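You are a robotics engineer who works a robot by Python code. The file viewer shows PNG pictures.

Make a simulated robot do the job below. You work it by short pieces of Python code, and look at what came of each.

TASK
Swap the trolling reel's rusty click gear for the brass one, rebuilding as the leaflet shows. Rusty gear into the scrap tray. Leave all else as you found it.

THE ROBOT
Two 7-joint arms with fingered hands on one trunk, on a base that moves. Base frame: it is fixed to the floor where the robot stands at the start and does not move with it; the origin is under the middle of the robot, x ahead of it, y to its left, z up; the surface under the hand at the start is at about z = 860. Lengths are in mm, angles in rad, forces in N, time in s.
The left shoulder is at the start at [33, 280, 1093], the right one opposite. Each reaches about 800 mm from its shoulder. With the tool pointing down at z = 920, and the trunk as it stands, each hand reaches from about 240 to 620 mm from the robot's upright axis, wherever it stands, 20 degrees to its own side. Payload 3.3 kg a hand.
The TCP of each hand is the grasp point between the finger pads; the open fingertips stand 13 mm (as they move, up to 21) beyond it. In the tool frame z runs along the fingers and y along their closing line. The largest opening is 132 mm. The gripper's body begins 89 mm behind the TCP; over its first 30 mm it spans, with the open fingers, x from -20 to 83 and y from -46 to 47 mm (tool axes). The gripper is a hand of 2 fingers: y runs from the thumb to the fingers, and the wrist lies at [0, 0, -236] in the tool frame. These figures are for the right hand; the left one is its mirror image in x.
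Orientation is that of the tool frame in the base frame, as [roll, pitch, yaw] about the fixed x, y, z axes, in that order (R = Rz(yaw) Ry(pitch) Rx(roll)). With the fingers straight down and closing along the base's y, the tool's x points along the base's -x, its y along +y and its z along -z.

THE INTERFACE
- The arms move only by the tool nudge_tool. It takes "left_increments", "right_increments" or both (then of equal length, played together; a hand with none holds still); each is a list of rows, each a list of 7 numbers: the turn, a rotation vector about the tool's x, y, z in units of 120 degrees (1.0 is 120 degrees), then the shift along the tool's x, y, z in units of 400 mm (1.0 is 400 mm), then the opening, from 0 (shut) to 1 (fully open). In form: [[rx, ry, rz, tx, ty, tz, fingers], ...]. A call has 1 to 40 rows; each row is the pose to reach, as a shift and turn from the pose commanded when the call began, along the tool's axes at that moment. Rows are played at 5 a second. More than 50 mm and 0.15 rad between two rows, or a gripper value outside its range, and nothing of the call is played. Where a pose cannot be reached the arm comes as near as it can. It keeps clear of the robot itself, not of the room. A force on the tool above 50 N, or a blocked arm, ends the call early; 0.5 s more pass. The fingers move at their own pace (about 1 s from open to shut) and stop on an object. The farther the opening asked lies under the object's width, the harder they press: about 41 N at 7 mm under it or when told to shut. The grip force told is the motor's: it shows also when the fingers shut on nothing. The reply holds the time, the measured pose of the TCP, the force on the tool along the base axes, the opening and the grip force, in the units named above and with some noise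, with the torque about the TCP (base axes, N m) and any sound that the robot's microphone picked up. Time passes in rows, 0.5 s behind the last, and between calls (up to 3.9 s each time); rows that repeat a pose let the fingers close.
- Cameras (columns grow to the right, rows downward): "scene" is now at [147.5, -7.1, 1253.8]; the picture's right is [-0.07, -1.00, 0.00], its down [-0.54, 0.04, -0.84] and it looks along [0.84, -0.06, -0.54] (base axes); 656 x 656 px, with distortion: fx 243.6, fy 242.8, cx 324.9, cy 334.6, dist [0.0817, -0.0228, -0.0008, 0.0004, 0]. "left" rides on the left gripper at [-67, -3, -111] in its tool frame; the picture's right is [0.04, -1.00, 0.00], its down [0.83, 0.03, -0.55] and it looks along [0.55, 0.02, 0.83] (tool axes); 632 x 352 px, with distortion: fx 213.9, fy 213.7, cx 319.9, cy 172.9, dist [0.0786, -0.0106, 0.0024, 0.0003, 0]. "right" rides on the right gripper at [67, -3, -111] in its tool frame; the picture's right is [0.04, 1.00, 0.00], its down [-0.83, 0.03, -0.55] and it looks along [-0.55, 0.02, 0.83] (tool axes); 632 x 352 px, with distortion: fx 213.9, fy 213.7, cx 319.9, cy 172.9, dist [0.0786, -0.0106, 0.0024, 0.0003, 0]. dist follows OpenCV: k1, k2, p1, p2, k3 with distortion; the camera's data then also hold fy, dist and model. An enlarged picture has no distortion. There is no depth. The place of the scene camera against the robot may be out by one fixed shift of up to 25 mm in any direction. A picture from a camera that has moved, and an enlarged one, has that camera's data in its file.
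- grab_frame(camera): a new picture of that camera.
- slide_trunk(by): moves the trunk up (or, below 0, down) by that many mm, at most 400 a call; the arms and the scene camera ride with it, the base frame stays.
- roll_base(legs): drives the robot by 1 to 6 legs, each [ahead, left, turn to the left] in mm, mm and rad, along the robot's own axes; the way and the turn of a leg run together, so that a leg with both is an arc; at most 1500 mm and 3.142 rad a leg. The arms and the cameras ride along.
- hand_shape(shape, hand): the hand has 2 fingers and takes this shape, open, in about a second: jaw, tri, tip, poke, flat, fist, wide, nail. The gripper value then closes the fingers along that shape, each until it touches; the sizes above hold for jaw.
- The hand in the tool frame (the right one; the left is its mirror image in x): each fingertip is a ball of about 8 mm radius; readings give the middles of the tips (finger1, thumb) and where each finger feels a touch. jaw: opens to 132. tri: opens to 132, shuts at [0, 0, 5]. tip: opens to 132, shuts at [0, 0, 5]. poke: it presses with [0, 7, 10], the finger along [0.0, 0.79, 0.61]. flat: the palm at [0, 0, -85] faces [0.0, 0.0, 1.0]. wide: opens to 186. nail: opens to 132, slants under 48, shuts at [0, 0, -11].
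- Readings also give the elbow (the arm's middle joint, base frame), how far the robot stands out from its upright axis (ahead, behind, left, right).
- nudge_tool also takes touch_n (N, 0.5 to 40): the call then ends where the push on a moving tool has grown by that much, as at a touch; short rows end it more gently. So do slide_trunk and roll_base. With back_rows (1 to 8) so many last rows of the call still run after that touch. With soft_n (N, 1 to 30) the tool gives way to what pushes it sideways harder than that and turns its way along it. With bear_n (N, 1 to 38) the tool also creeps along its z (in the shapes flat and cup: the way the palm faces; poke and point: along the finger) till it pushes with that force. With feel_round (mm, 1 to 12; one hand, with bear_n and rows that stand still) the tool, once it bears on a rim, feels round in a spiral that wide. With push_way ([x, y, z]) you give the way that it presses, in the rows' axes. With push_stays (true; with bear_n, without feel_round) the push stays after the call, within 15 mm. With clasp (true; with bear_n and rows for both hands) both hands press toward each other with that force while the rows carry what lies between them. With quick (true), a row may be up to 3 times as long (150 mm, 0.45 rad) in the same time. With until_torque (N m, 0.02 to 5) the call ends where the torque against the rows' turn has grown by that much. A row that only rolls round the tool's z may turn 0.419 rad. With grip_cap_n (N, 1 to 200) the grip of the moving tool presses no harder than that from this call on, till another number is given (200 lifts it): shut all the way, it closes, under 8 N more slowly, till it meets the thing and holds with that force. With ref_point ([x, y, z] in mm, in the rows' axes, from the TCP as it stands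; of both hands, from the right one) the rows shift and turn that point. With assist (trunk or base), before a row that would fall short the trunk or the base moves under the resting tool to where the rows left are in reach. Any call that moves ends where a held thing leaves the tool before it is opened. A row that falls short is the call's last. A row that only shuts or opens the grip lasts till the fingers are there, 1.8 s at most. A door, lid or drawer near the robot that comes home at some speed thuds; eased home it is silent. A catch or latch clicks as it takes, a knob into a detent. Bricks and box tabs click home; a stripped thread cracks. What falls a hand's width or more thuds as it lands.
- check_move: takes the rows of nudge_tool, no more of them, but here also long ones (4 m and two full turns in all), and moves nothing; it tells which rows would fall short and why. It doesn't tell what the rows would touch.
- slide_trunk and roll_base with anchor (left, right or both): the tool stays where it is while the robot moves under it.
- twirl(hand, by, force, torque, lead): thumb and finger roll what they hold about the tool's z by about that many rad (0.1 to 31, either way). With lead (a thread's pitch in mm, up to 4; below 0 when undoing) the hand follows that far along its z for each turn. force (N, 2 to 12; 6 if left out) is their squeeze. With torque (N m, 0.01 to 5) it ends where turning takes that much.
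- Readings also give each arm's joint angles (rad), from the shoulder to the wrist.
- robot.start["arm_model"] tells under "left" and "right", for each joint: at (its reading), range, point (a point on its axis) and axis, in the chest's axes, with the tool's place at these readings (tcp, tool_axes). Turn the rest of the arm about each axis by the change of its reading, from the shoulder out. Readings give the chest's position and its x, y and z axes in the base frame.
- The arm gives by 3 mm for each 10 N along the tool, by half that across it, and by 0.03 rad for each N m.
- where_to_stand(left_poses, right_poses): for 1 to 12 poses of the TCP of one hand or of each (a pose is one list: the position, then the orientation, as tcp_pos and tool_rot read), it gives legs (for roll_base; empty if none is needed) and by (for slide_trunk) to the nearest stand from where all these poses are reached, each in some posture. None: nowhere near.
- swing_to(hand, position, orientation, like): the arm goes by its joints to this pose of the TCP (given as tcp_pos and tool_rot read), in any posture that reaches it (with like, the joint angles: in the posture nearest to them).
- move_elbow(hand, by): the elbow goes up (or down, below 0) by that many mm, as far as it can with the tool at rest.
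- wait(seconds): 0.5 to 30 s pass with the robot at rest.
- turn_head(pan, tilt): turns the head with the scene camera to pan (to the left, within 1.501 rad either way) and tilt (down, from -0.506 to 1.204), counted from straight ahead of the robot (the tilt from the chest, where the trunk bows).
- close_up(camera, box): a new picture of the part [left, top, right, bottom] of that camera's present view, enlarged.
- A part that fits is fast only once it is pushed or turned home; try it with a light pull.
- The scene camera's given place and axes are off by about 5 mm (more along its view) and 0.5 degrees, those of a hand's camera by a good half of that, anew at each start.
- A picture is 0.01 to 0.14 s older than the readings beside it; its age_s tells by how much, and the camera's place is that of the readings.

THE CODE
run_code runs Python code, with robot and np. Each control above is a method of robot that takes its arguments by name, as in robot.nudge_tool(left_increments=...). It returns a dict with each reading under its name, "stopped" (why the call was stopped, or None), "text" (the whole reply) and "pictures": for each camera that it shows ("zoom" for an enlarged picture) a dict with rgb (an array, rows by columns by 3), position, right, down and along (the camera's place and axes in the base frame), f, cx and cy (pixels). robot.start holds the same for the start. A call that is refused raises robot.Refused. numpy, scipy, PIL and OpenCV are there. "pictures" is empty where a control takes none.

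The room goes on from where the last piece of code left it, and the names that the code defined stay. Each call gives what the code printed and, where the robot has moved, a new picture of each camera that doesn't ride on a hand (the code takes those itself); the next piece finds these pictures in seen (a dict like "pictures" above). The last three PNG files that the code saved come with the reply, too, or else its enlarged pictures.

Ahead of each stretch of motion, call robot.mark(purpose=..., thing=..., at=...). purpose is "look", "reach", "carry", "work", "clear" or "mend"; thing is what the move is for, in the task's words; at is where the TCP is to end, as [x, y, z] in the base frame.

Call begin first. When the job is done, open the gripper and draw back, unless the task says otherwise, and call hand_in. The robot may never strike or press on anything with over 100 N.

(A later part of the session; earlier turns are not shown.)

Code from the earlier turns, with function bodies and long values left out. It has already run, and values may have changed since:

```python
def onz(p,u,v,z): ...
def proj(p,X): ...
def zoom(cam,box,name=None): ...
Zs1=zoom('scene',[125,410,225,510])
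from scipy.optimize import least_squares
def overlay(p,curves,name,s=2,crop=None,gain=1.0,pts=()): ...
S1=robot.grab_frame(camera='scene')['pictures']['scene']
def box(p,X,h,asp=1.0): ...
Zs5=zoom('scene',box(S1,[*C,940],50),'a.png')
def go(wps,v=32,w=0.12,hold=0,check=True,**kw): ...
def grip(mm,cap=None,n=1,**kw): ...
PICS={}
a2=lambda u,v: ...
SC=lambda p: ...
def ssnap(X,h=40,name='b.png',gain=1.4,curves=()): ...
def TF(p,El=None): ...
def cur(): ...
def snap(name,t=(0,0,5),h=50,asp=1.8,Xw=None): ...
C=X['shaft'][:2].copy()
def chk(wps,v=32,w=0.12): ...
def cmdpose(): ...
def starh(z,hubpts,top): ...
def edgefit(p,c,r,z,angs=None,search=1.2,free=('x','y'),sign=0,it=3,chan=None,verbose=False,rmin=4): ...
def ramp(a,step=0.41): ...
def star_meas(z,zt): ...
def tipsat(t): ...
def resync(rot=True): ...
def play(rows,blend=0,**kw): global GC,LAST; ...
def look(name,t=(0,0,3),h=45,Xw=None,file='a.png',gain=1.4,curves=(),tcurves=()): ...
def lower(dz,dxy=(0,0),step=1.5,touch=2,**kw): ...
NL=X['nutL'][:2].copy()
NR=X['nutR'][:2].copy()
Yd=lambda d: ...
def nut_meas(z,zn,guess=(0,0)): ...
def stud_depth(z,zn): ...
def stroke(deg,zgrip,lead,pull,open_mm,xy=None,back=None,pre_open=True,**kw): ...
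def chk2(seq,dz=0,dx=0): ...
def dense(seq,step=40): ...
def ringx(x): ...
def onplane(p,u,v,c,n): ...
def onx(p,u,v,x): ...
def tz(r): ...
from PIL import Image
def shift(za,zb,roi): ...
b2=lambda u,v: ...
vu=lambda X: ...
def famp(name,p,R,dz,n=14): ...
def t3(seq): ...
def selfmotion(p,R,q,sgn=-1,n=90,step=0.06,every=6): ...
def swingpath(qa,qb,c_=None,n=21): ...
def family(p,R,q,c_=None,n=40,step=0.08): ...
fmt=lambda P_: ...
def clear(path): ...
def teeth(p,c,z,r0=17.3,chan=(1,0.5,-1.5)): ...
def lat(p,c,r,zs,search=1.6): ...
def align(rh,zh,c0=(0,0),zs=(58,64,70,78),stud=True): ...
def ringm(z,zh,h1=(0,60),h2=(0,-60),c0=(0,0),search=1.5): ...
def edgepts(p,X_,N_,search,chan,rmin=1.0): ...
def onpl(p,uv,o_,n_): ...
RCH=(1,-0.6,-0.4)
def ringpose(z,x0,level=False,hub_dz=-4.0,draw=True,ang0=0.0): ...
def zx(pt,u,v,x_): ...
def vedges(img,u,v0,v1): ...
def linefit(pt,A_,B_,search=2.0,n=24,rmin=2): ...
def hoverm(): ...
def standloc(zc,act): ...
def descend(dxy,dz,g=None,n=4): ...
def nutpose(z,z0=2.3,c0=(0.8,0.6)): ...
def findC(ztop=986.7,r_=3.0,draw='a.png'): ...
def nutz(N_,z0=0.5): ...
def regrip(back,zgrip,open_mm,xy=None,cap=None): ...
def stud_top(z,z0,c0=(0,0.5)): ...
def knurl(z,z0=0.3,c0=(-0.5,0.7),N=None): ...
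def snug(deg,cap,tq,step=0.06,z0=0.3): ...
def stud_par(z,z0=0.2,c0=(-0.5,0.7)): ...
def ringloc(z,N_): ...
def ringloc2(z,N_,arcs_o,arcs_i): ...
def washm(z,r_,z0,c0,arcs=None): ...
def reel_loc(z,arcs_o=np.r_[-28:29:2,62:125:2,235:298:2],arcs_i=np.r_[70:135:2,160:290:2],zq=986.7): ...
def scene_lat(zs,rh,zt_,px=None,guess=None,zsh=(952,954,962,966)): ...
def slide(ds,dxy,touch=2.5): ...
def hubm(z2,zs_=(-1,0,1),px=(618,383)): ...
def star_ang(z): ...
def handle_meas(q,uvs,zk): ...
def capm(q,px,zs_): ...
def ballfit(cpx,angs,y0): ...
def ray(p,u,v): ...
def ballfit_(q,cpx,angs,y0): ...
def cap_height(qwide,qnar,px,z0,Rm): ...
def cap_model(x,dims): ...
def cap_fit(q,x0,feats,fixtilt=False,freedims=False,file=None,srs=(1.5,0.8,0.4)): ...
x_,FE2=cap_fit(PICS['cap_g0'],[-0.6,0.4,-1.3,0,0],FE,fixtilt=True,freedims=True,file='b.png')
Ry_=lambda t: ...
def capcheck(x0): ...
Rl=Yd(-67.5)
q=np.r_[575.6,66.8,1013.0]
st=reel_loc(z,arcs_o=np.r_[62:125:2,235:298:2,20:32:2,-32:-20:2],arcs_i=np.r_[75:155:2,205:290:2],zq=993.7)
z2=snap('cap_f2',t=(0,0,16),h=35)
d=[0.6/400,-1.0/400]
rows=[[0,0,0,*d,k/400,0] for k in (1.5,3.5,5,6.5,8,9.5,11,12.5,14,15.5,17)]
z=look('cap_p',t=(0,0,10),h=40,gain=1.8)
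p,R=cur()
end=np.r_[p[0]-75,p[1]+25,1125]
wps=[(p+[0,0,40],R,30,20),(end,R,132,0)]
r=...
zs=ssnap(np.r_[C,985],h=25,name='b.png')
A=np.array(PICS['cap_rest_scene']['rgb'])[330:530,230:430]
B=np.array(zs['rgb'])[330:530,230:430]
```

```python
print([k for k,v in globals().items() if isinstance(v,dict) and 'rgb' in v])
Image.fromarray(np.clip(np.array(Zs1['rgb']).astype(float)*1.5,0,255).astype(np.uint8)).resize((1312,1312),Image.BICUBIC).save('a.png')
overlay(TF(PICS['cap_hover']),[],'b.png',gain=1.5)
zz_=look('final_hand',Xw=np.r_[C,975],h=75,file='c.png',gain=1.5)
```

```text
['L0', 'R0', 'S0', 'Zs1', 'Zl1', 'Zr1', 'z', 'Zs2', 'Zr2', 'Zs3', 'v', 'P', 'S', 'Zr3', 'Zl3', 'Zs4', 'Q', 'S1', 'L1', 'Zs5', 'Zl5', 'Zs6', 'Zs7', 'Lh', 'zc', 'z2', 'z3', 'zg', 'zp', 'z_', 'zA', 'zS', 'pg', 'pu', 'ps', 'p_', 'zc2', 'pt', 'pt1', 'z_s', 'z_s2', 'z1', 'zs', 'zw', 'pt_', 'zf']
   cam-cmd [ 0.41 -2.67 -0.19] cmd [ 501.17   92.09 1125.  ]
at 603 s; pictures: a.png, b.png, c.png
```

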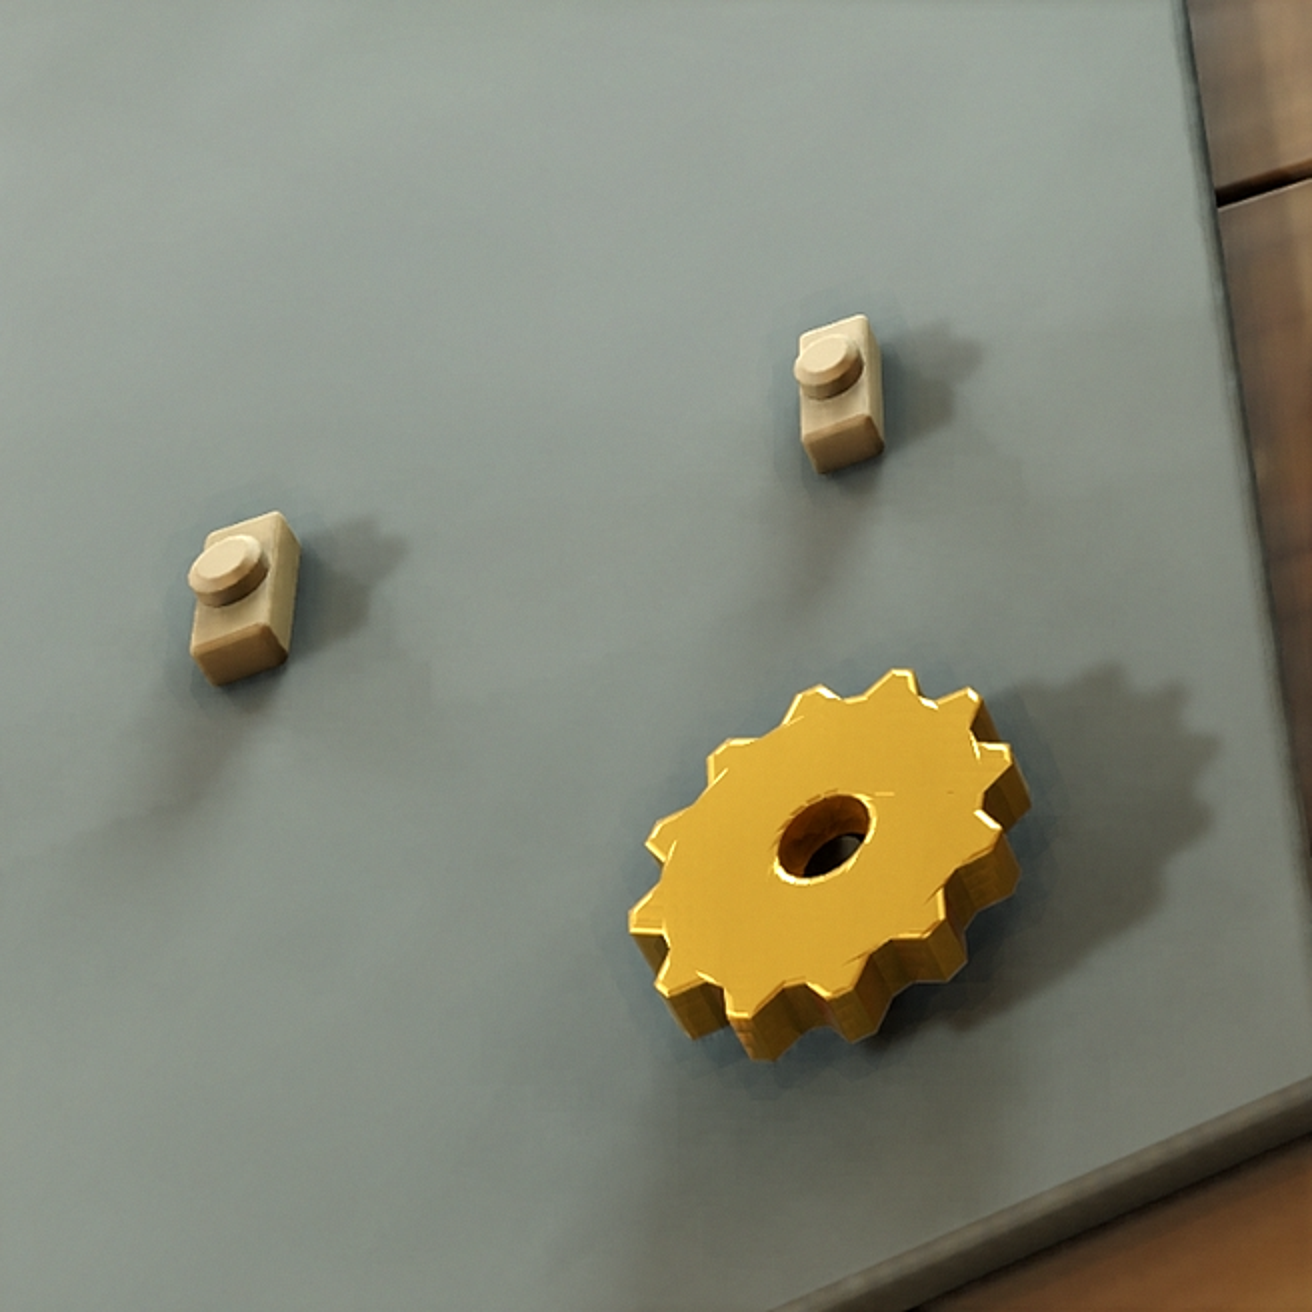

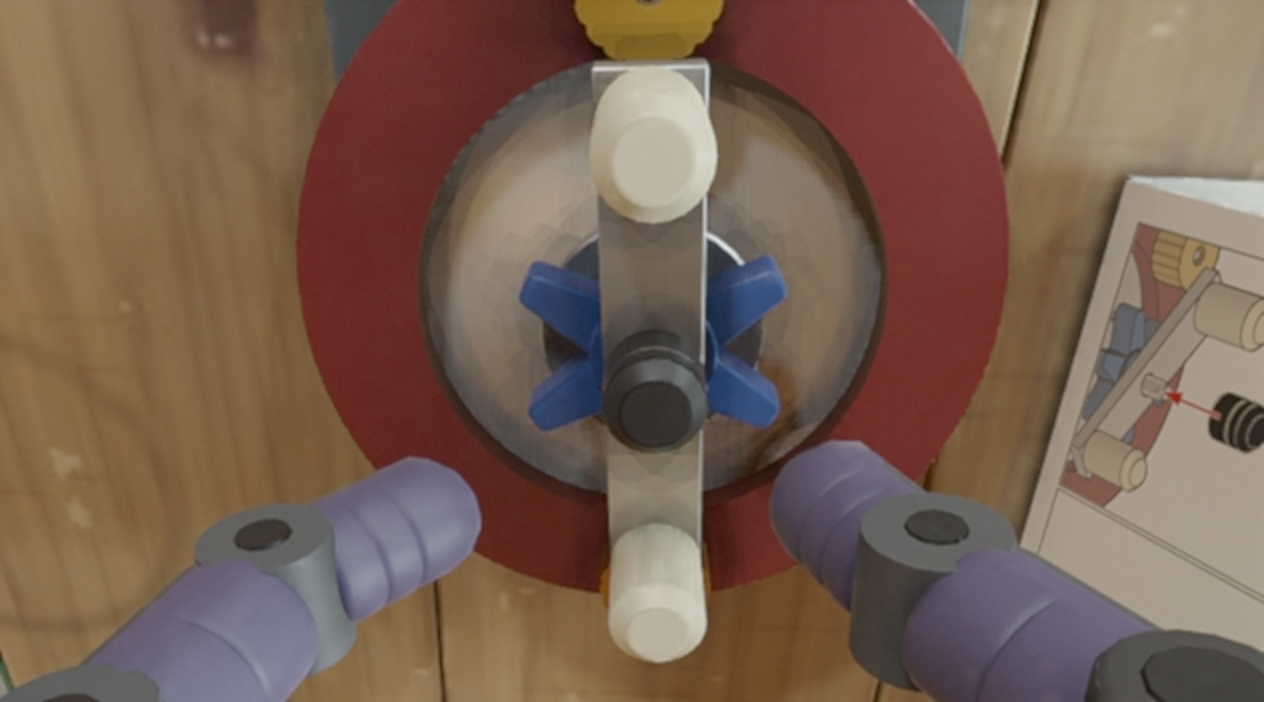

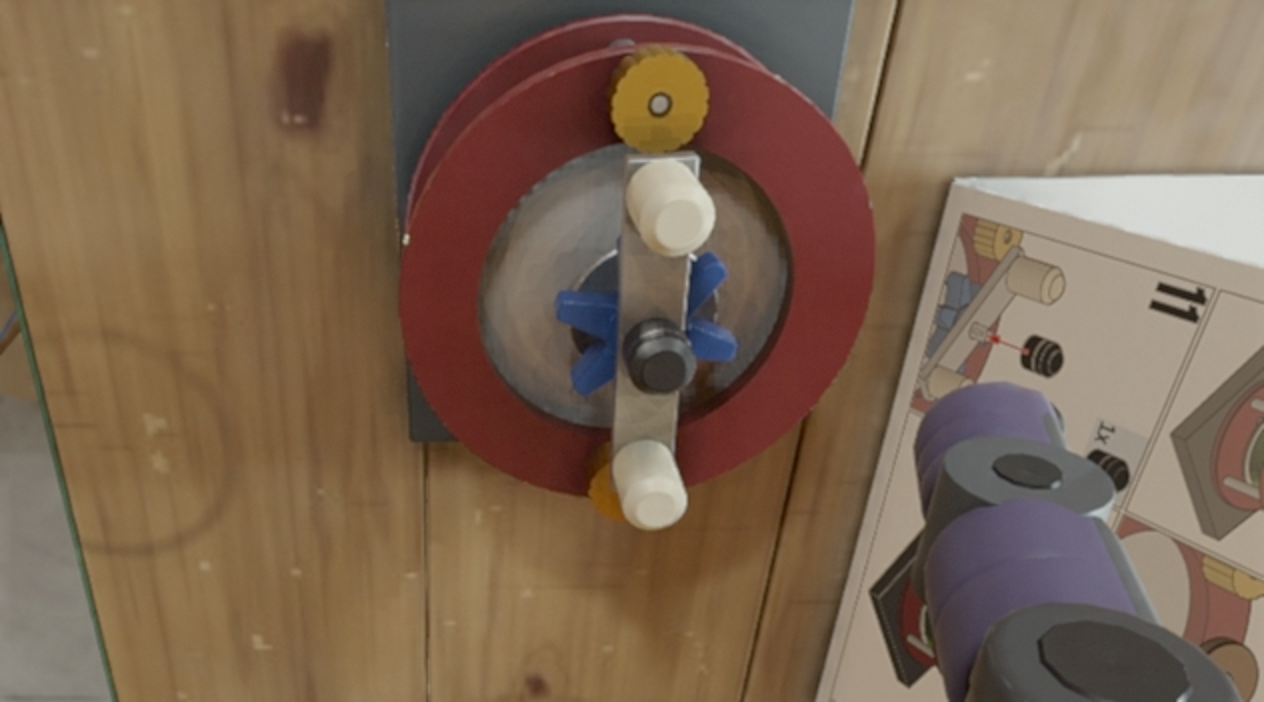

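```python
def cap_h2(q,z0,px,Rm,g):
    pt=TF(q);x=np.array(g,float)
    for sr in (4.0,2.0,1.0,0.7):
        obs=[]
        for r_,an in ((71.8,np.r_[15:150:2,210:345:2]),(48.0,np.r_[60:160:2,200:300:2])):
            a=np.radians(an);N3=np.c_[np.cos(a),np.sin(a),0*a];obs.append((r_,edgepts(pt,x+r_*N3,N3,sr,RCH,1.0)))
        f=lambda y:np.concatenate([[np.linalg.norm(onz(pt,u,v,y[2])[:2]-y[:2])-r_ for u,v in uv] for r_,uv in obs])
        s=least_squares(f,x,loss='cauchy',f_scale=0.1);x=s.x
    zt=x[2]-49;t=edgefit(pt,onz(pt,*a2(*px),zt)[:2],6.15,zt,search=1.0,free=('x','y','r'),rmin=1)[0]
    uv=np.ravel(proj(pt,np.r_[t[:2],zt][None]));o_,d_r=ray(pt,*uv);up=Rm.T@[0,0,1.]
    A=np.c_[d_r,-up];sol=np.linalg.lstsq(A,x-o_,rcond=None)[0]
    print('ring',x,np.median(np.abs(s.fun)).round(3),len(s.fun),'cap top z %.2f'%(944.5+sol[1]),'miss',np.linalg.norm(A@sol-(x-o_)).round(2),'r',t[2].round(2))
q=PICS['cap_hover'];cap_h2(q,0,(656,412),q['R'],q['R'].T@(np.r_[C,944.5]-q['tcp']))
q=PICS['cap_f'];cap_h2(q,0,(640,369),q['R'],(1.45,-1.09,67.44))
fig=[]
for k in ('Zs2','Zs3','Zs4','Zs5','Zs6','Zs7'):
    fig.append(np.array(Image.fromarray(np.array(globals()[k]['rgb'])).resize((436,436))))
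Image.fromarray(np.vstack([np.hstack(fig[:3]),np.hstack(fig[3:])])).save('a.png')
zt_=zoom('scene',[455,355,570,450]);Image.fromarray(np.clip(np.array(zt_['rgb'])*1.3,0,255).astype(np.uint8)).save('b.png')
Image.fromarray(np.array(S1['rgb'])).save('c.png')
```

```text
ring [ 2.62 -4.65 87.85] 0.053 194 cap top z 992.85 miss 0.38 r 5.9
ring [ 1.43 -1.07 67.43] 0.054 179 cap top z 993.48 miss 0.33 r 6.2
at 603 s; pictures: a.png, b.png, c.png
```

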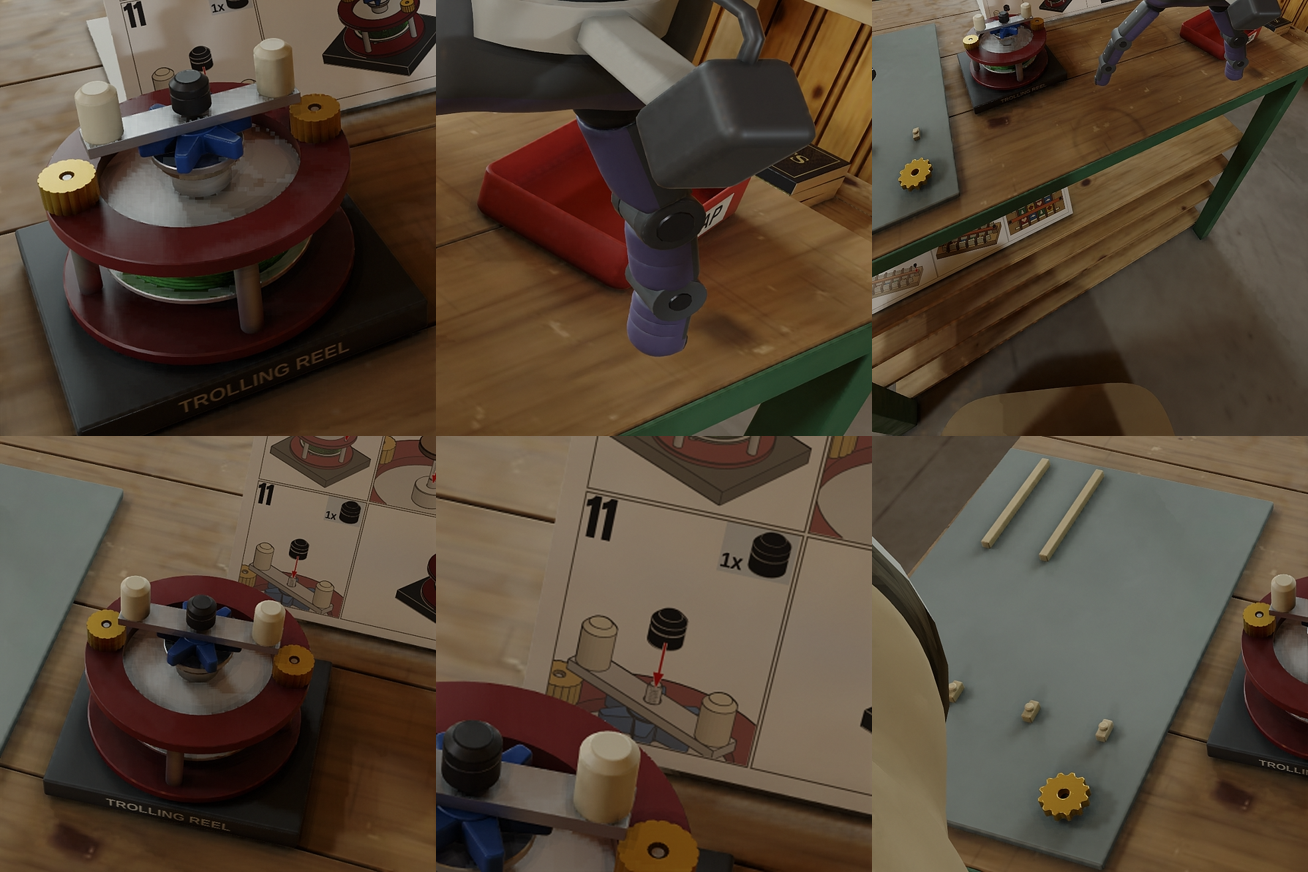

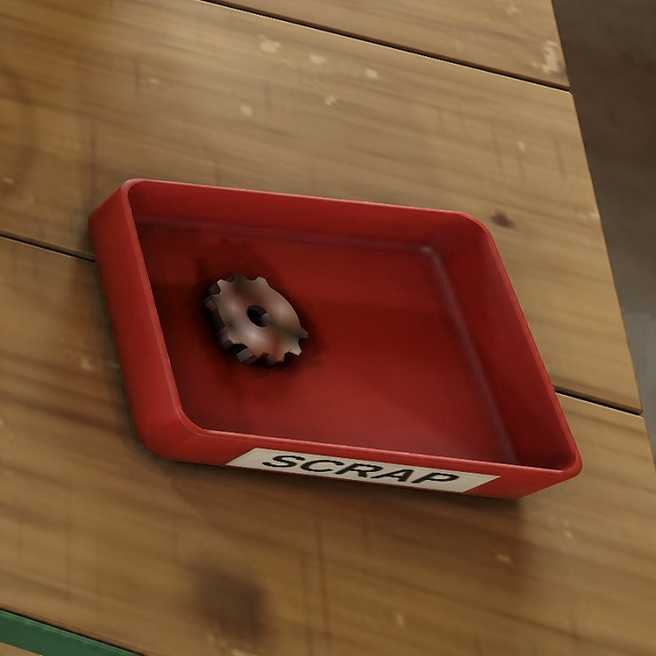

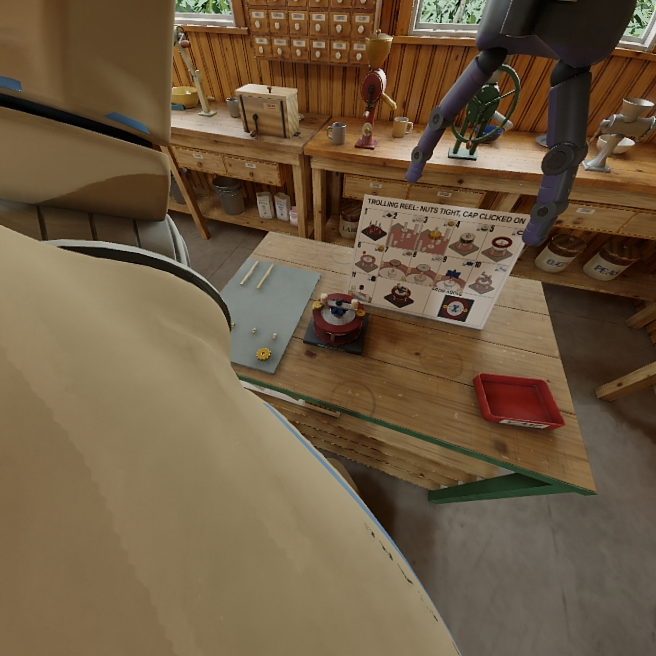

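```python
def scene_cap(q):
    ps=SC(q);out=[]
    for c0,r_,zz in ((NL,12.3,958.0),(NR,12.3,958.0)):
        best=None
        for dx in (-3,0,3):
            for dy in (-3,0,3):
                try: t=edgefit(ps,np.array(c0)+[dx,dy],4.0,zz,search=1.5,free=('x','y'),angs=np.arange(0,360,8))
                except Exception: continue
                if t[2]>35 and (best is None or t[1]<best[1]): best=t
        out.append(best[0][:2])
    return ps,out
def crop(q,X,h):
    ps=SC(q);uv=proj(ps,np.array([X,np.array(X)+np.array(ps['right'])*h]));s=np.linalg.norm(uv[1]-uv[0]);u,v=uv[0]
    return np.array(Image.fromarray(np.array(q['rgb'])).transform((1300,560),Image.EXTENT,(u-s,v-s*560/1300,u+s,v+s*560/1300),Image.BICUBIC))
now=zoom('scene',box(SC(S1),np.r_[C,975],75))
im2=np.vstack([crop(Zs5,np.r_[C,978],80),crop(now,np.r_[C,978],80)])
Image.fromarray(np.clip(im2*1.7,0,255).astype(np.uint8)).save('a.png');print(Zs5['position'],now['position'])
```

```text
[ 189.  -174.7 1458.8] [ 189.  -172.7 1481.8]
at 603 s; pictures: a.png
```

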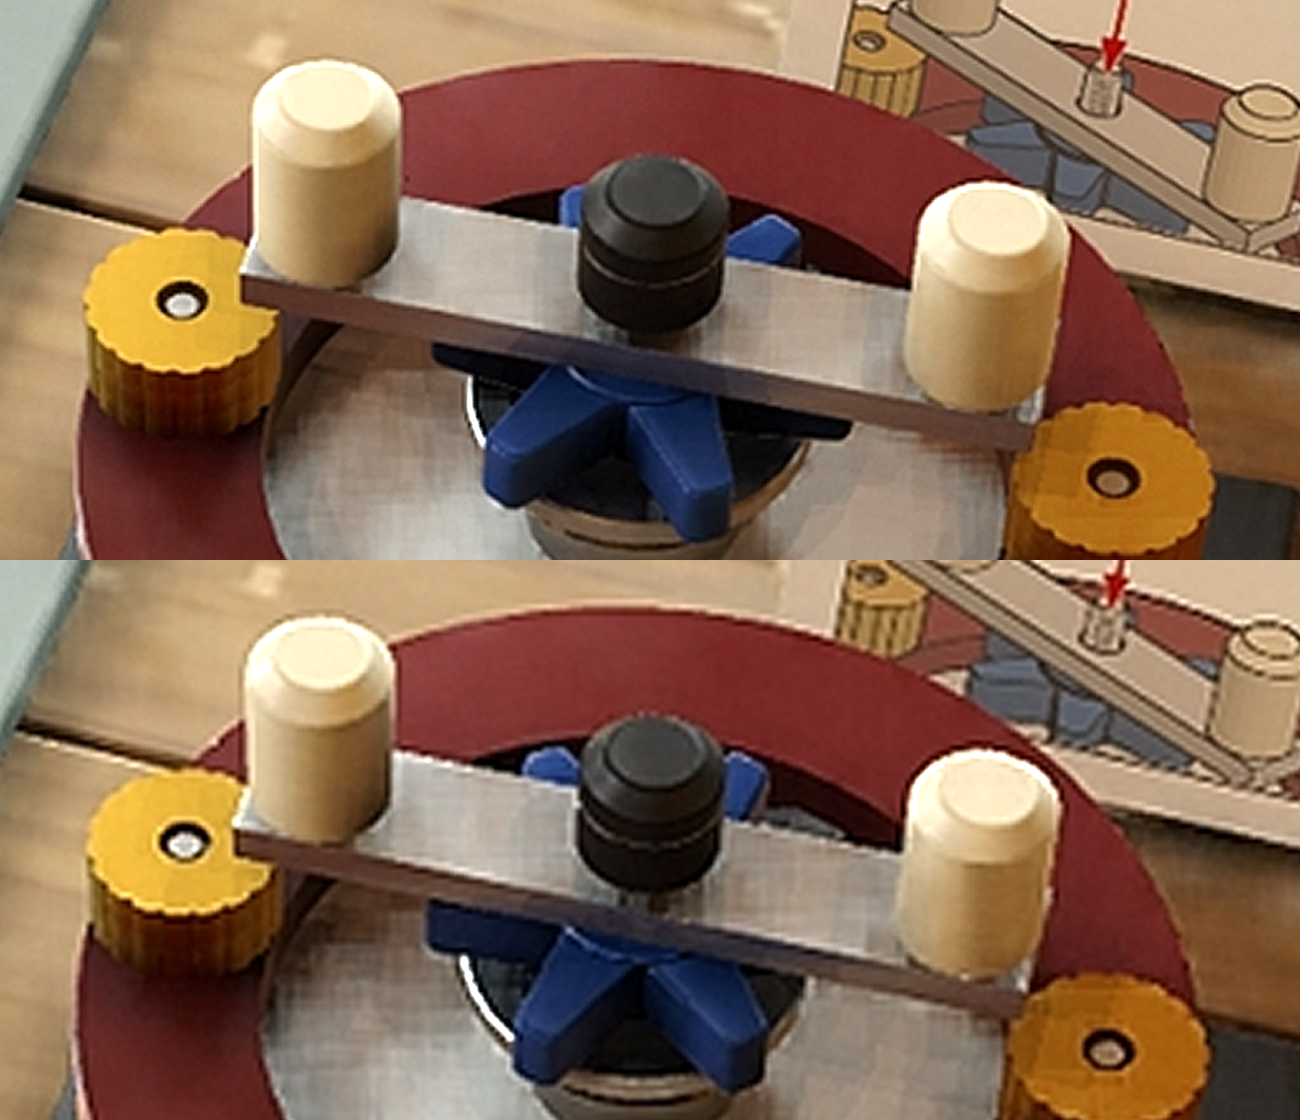

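Request:
hand_in()

```text
Handed in.
```

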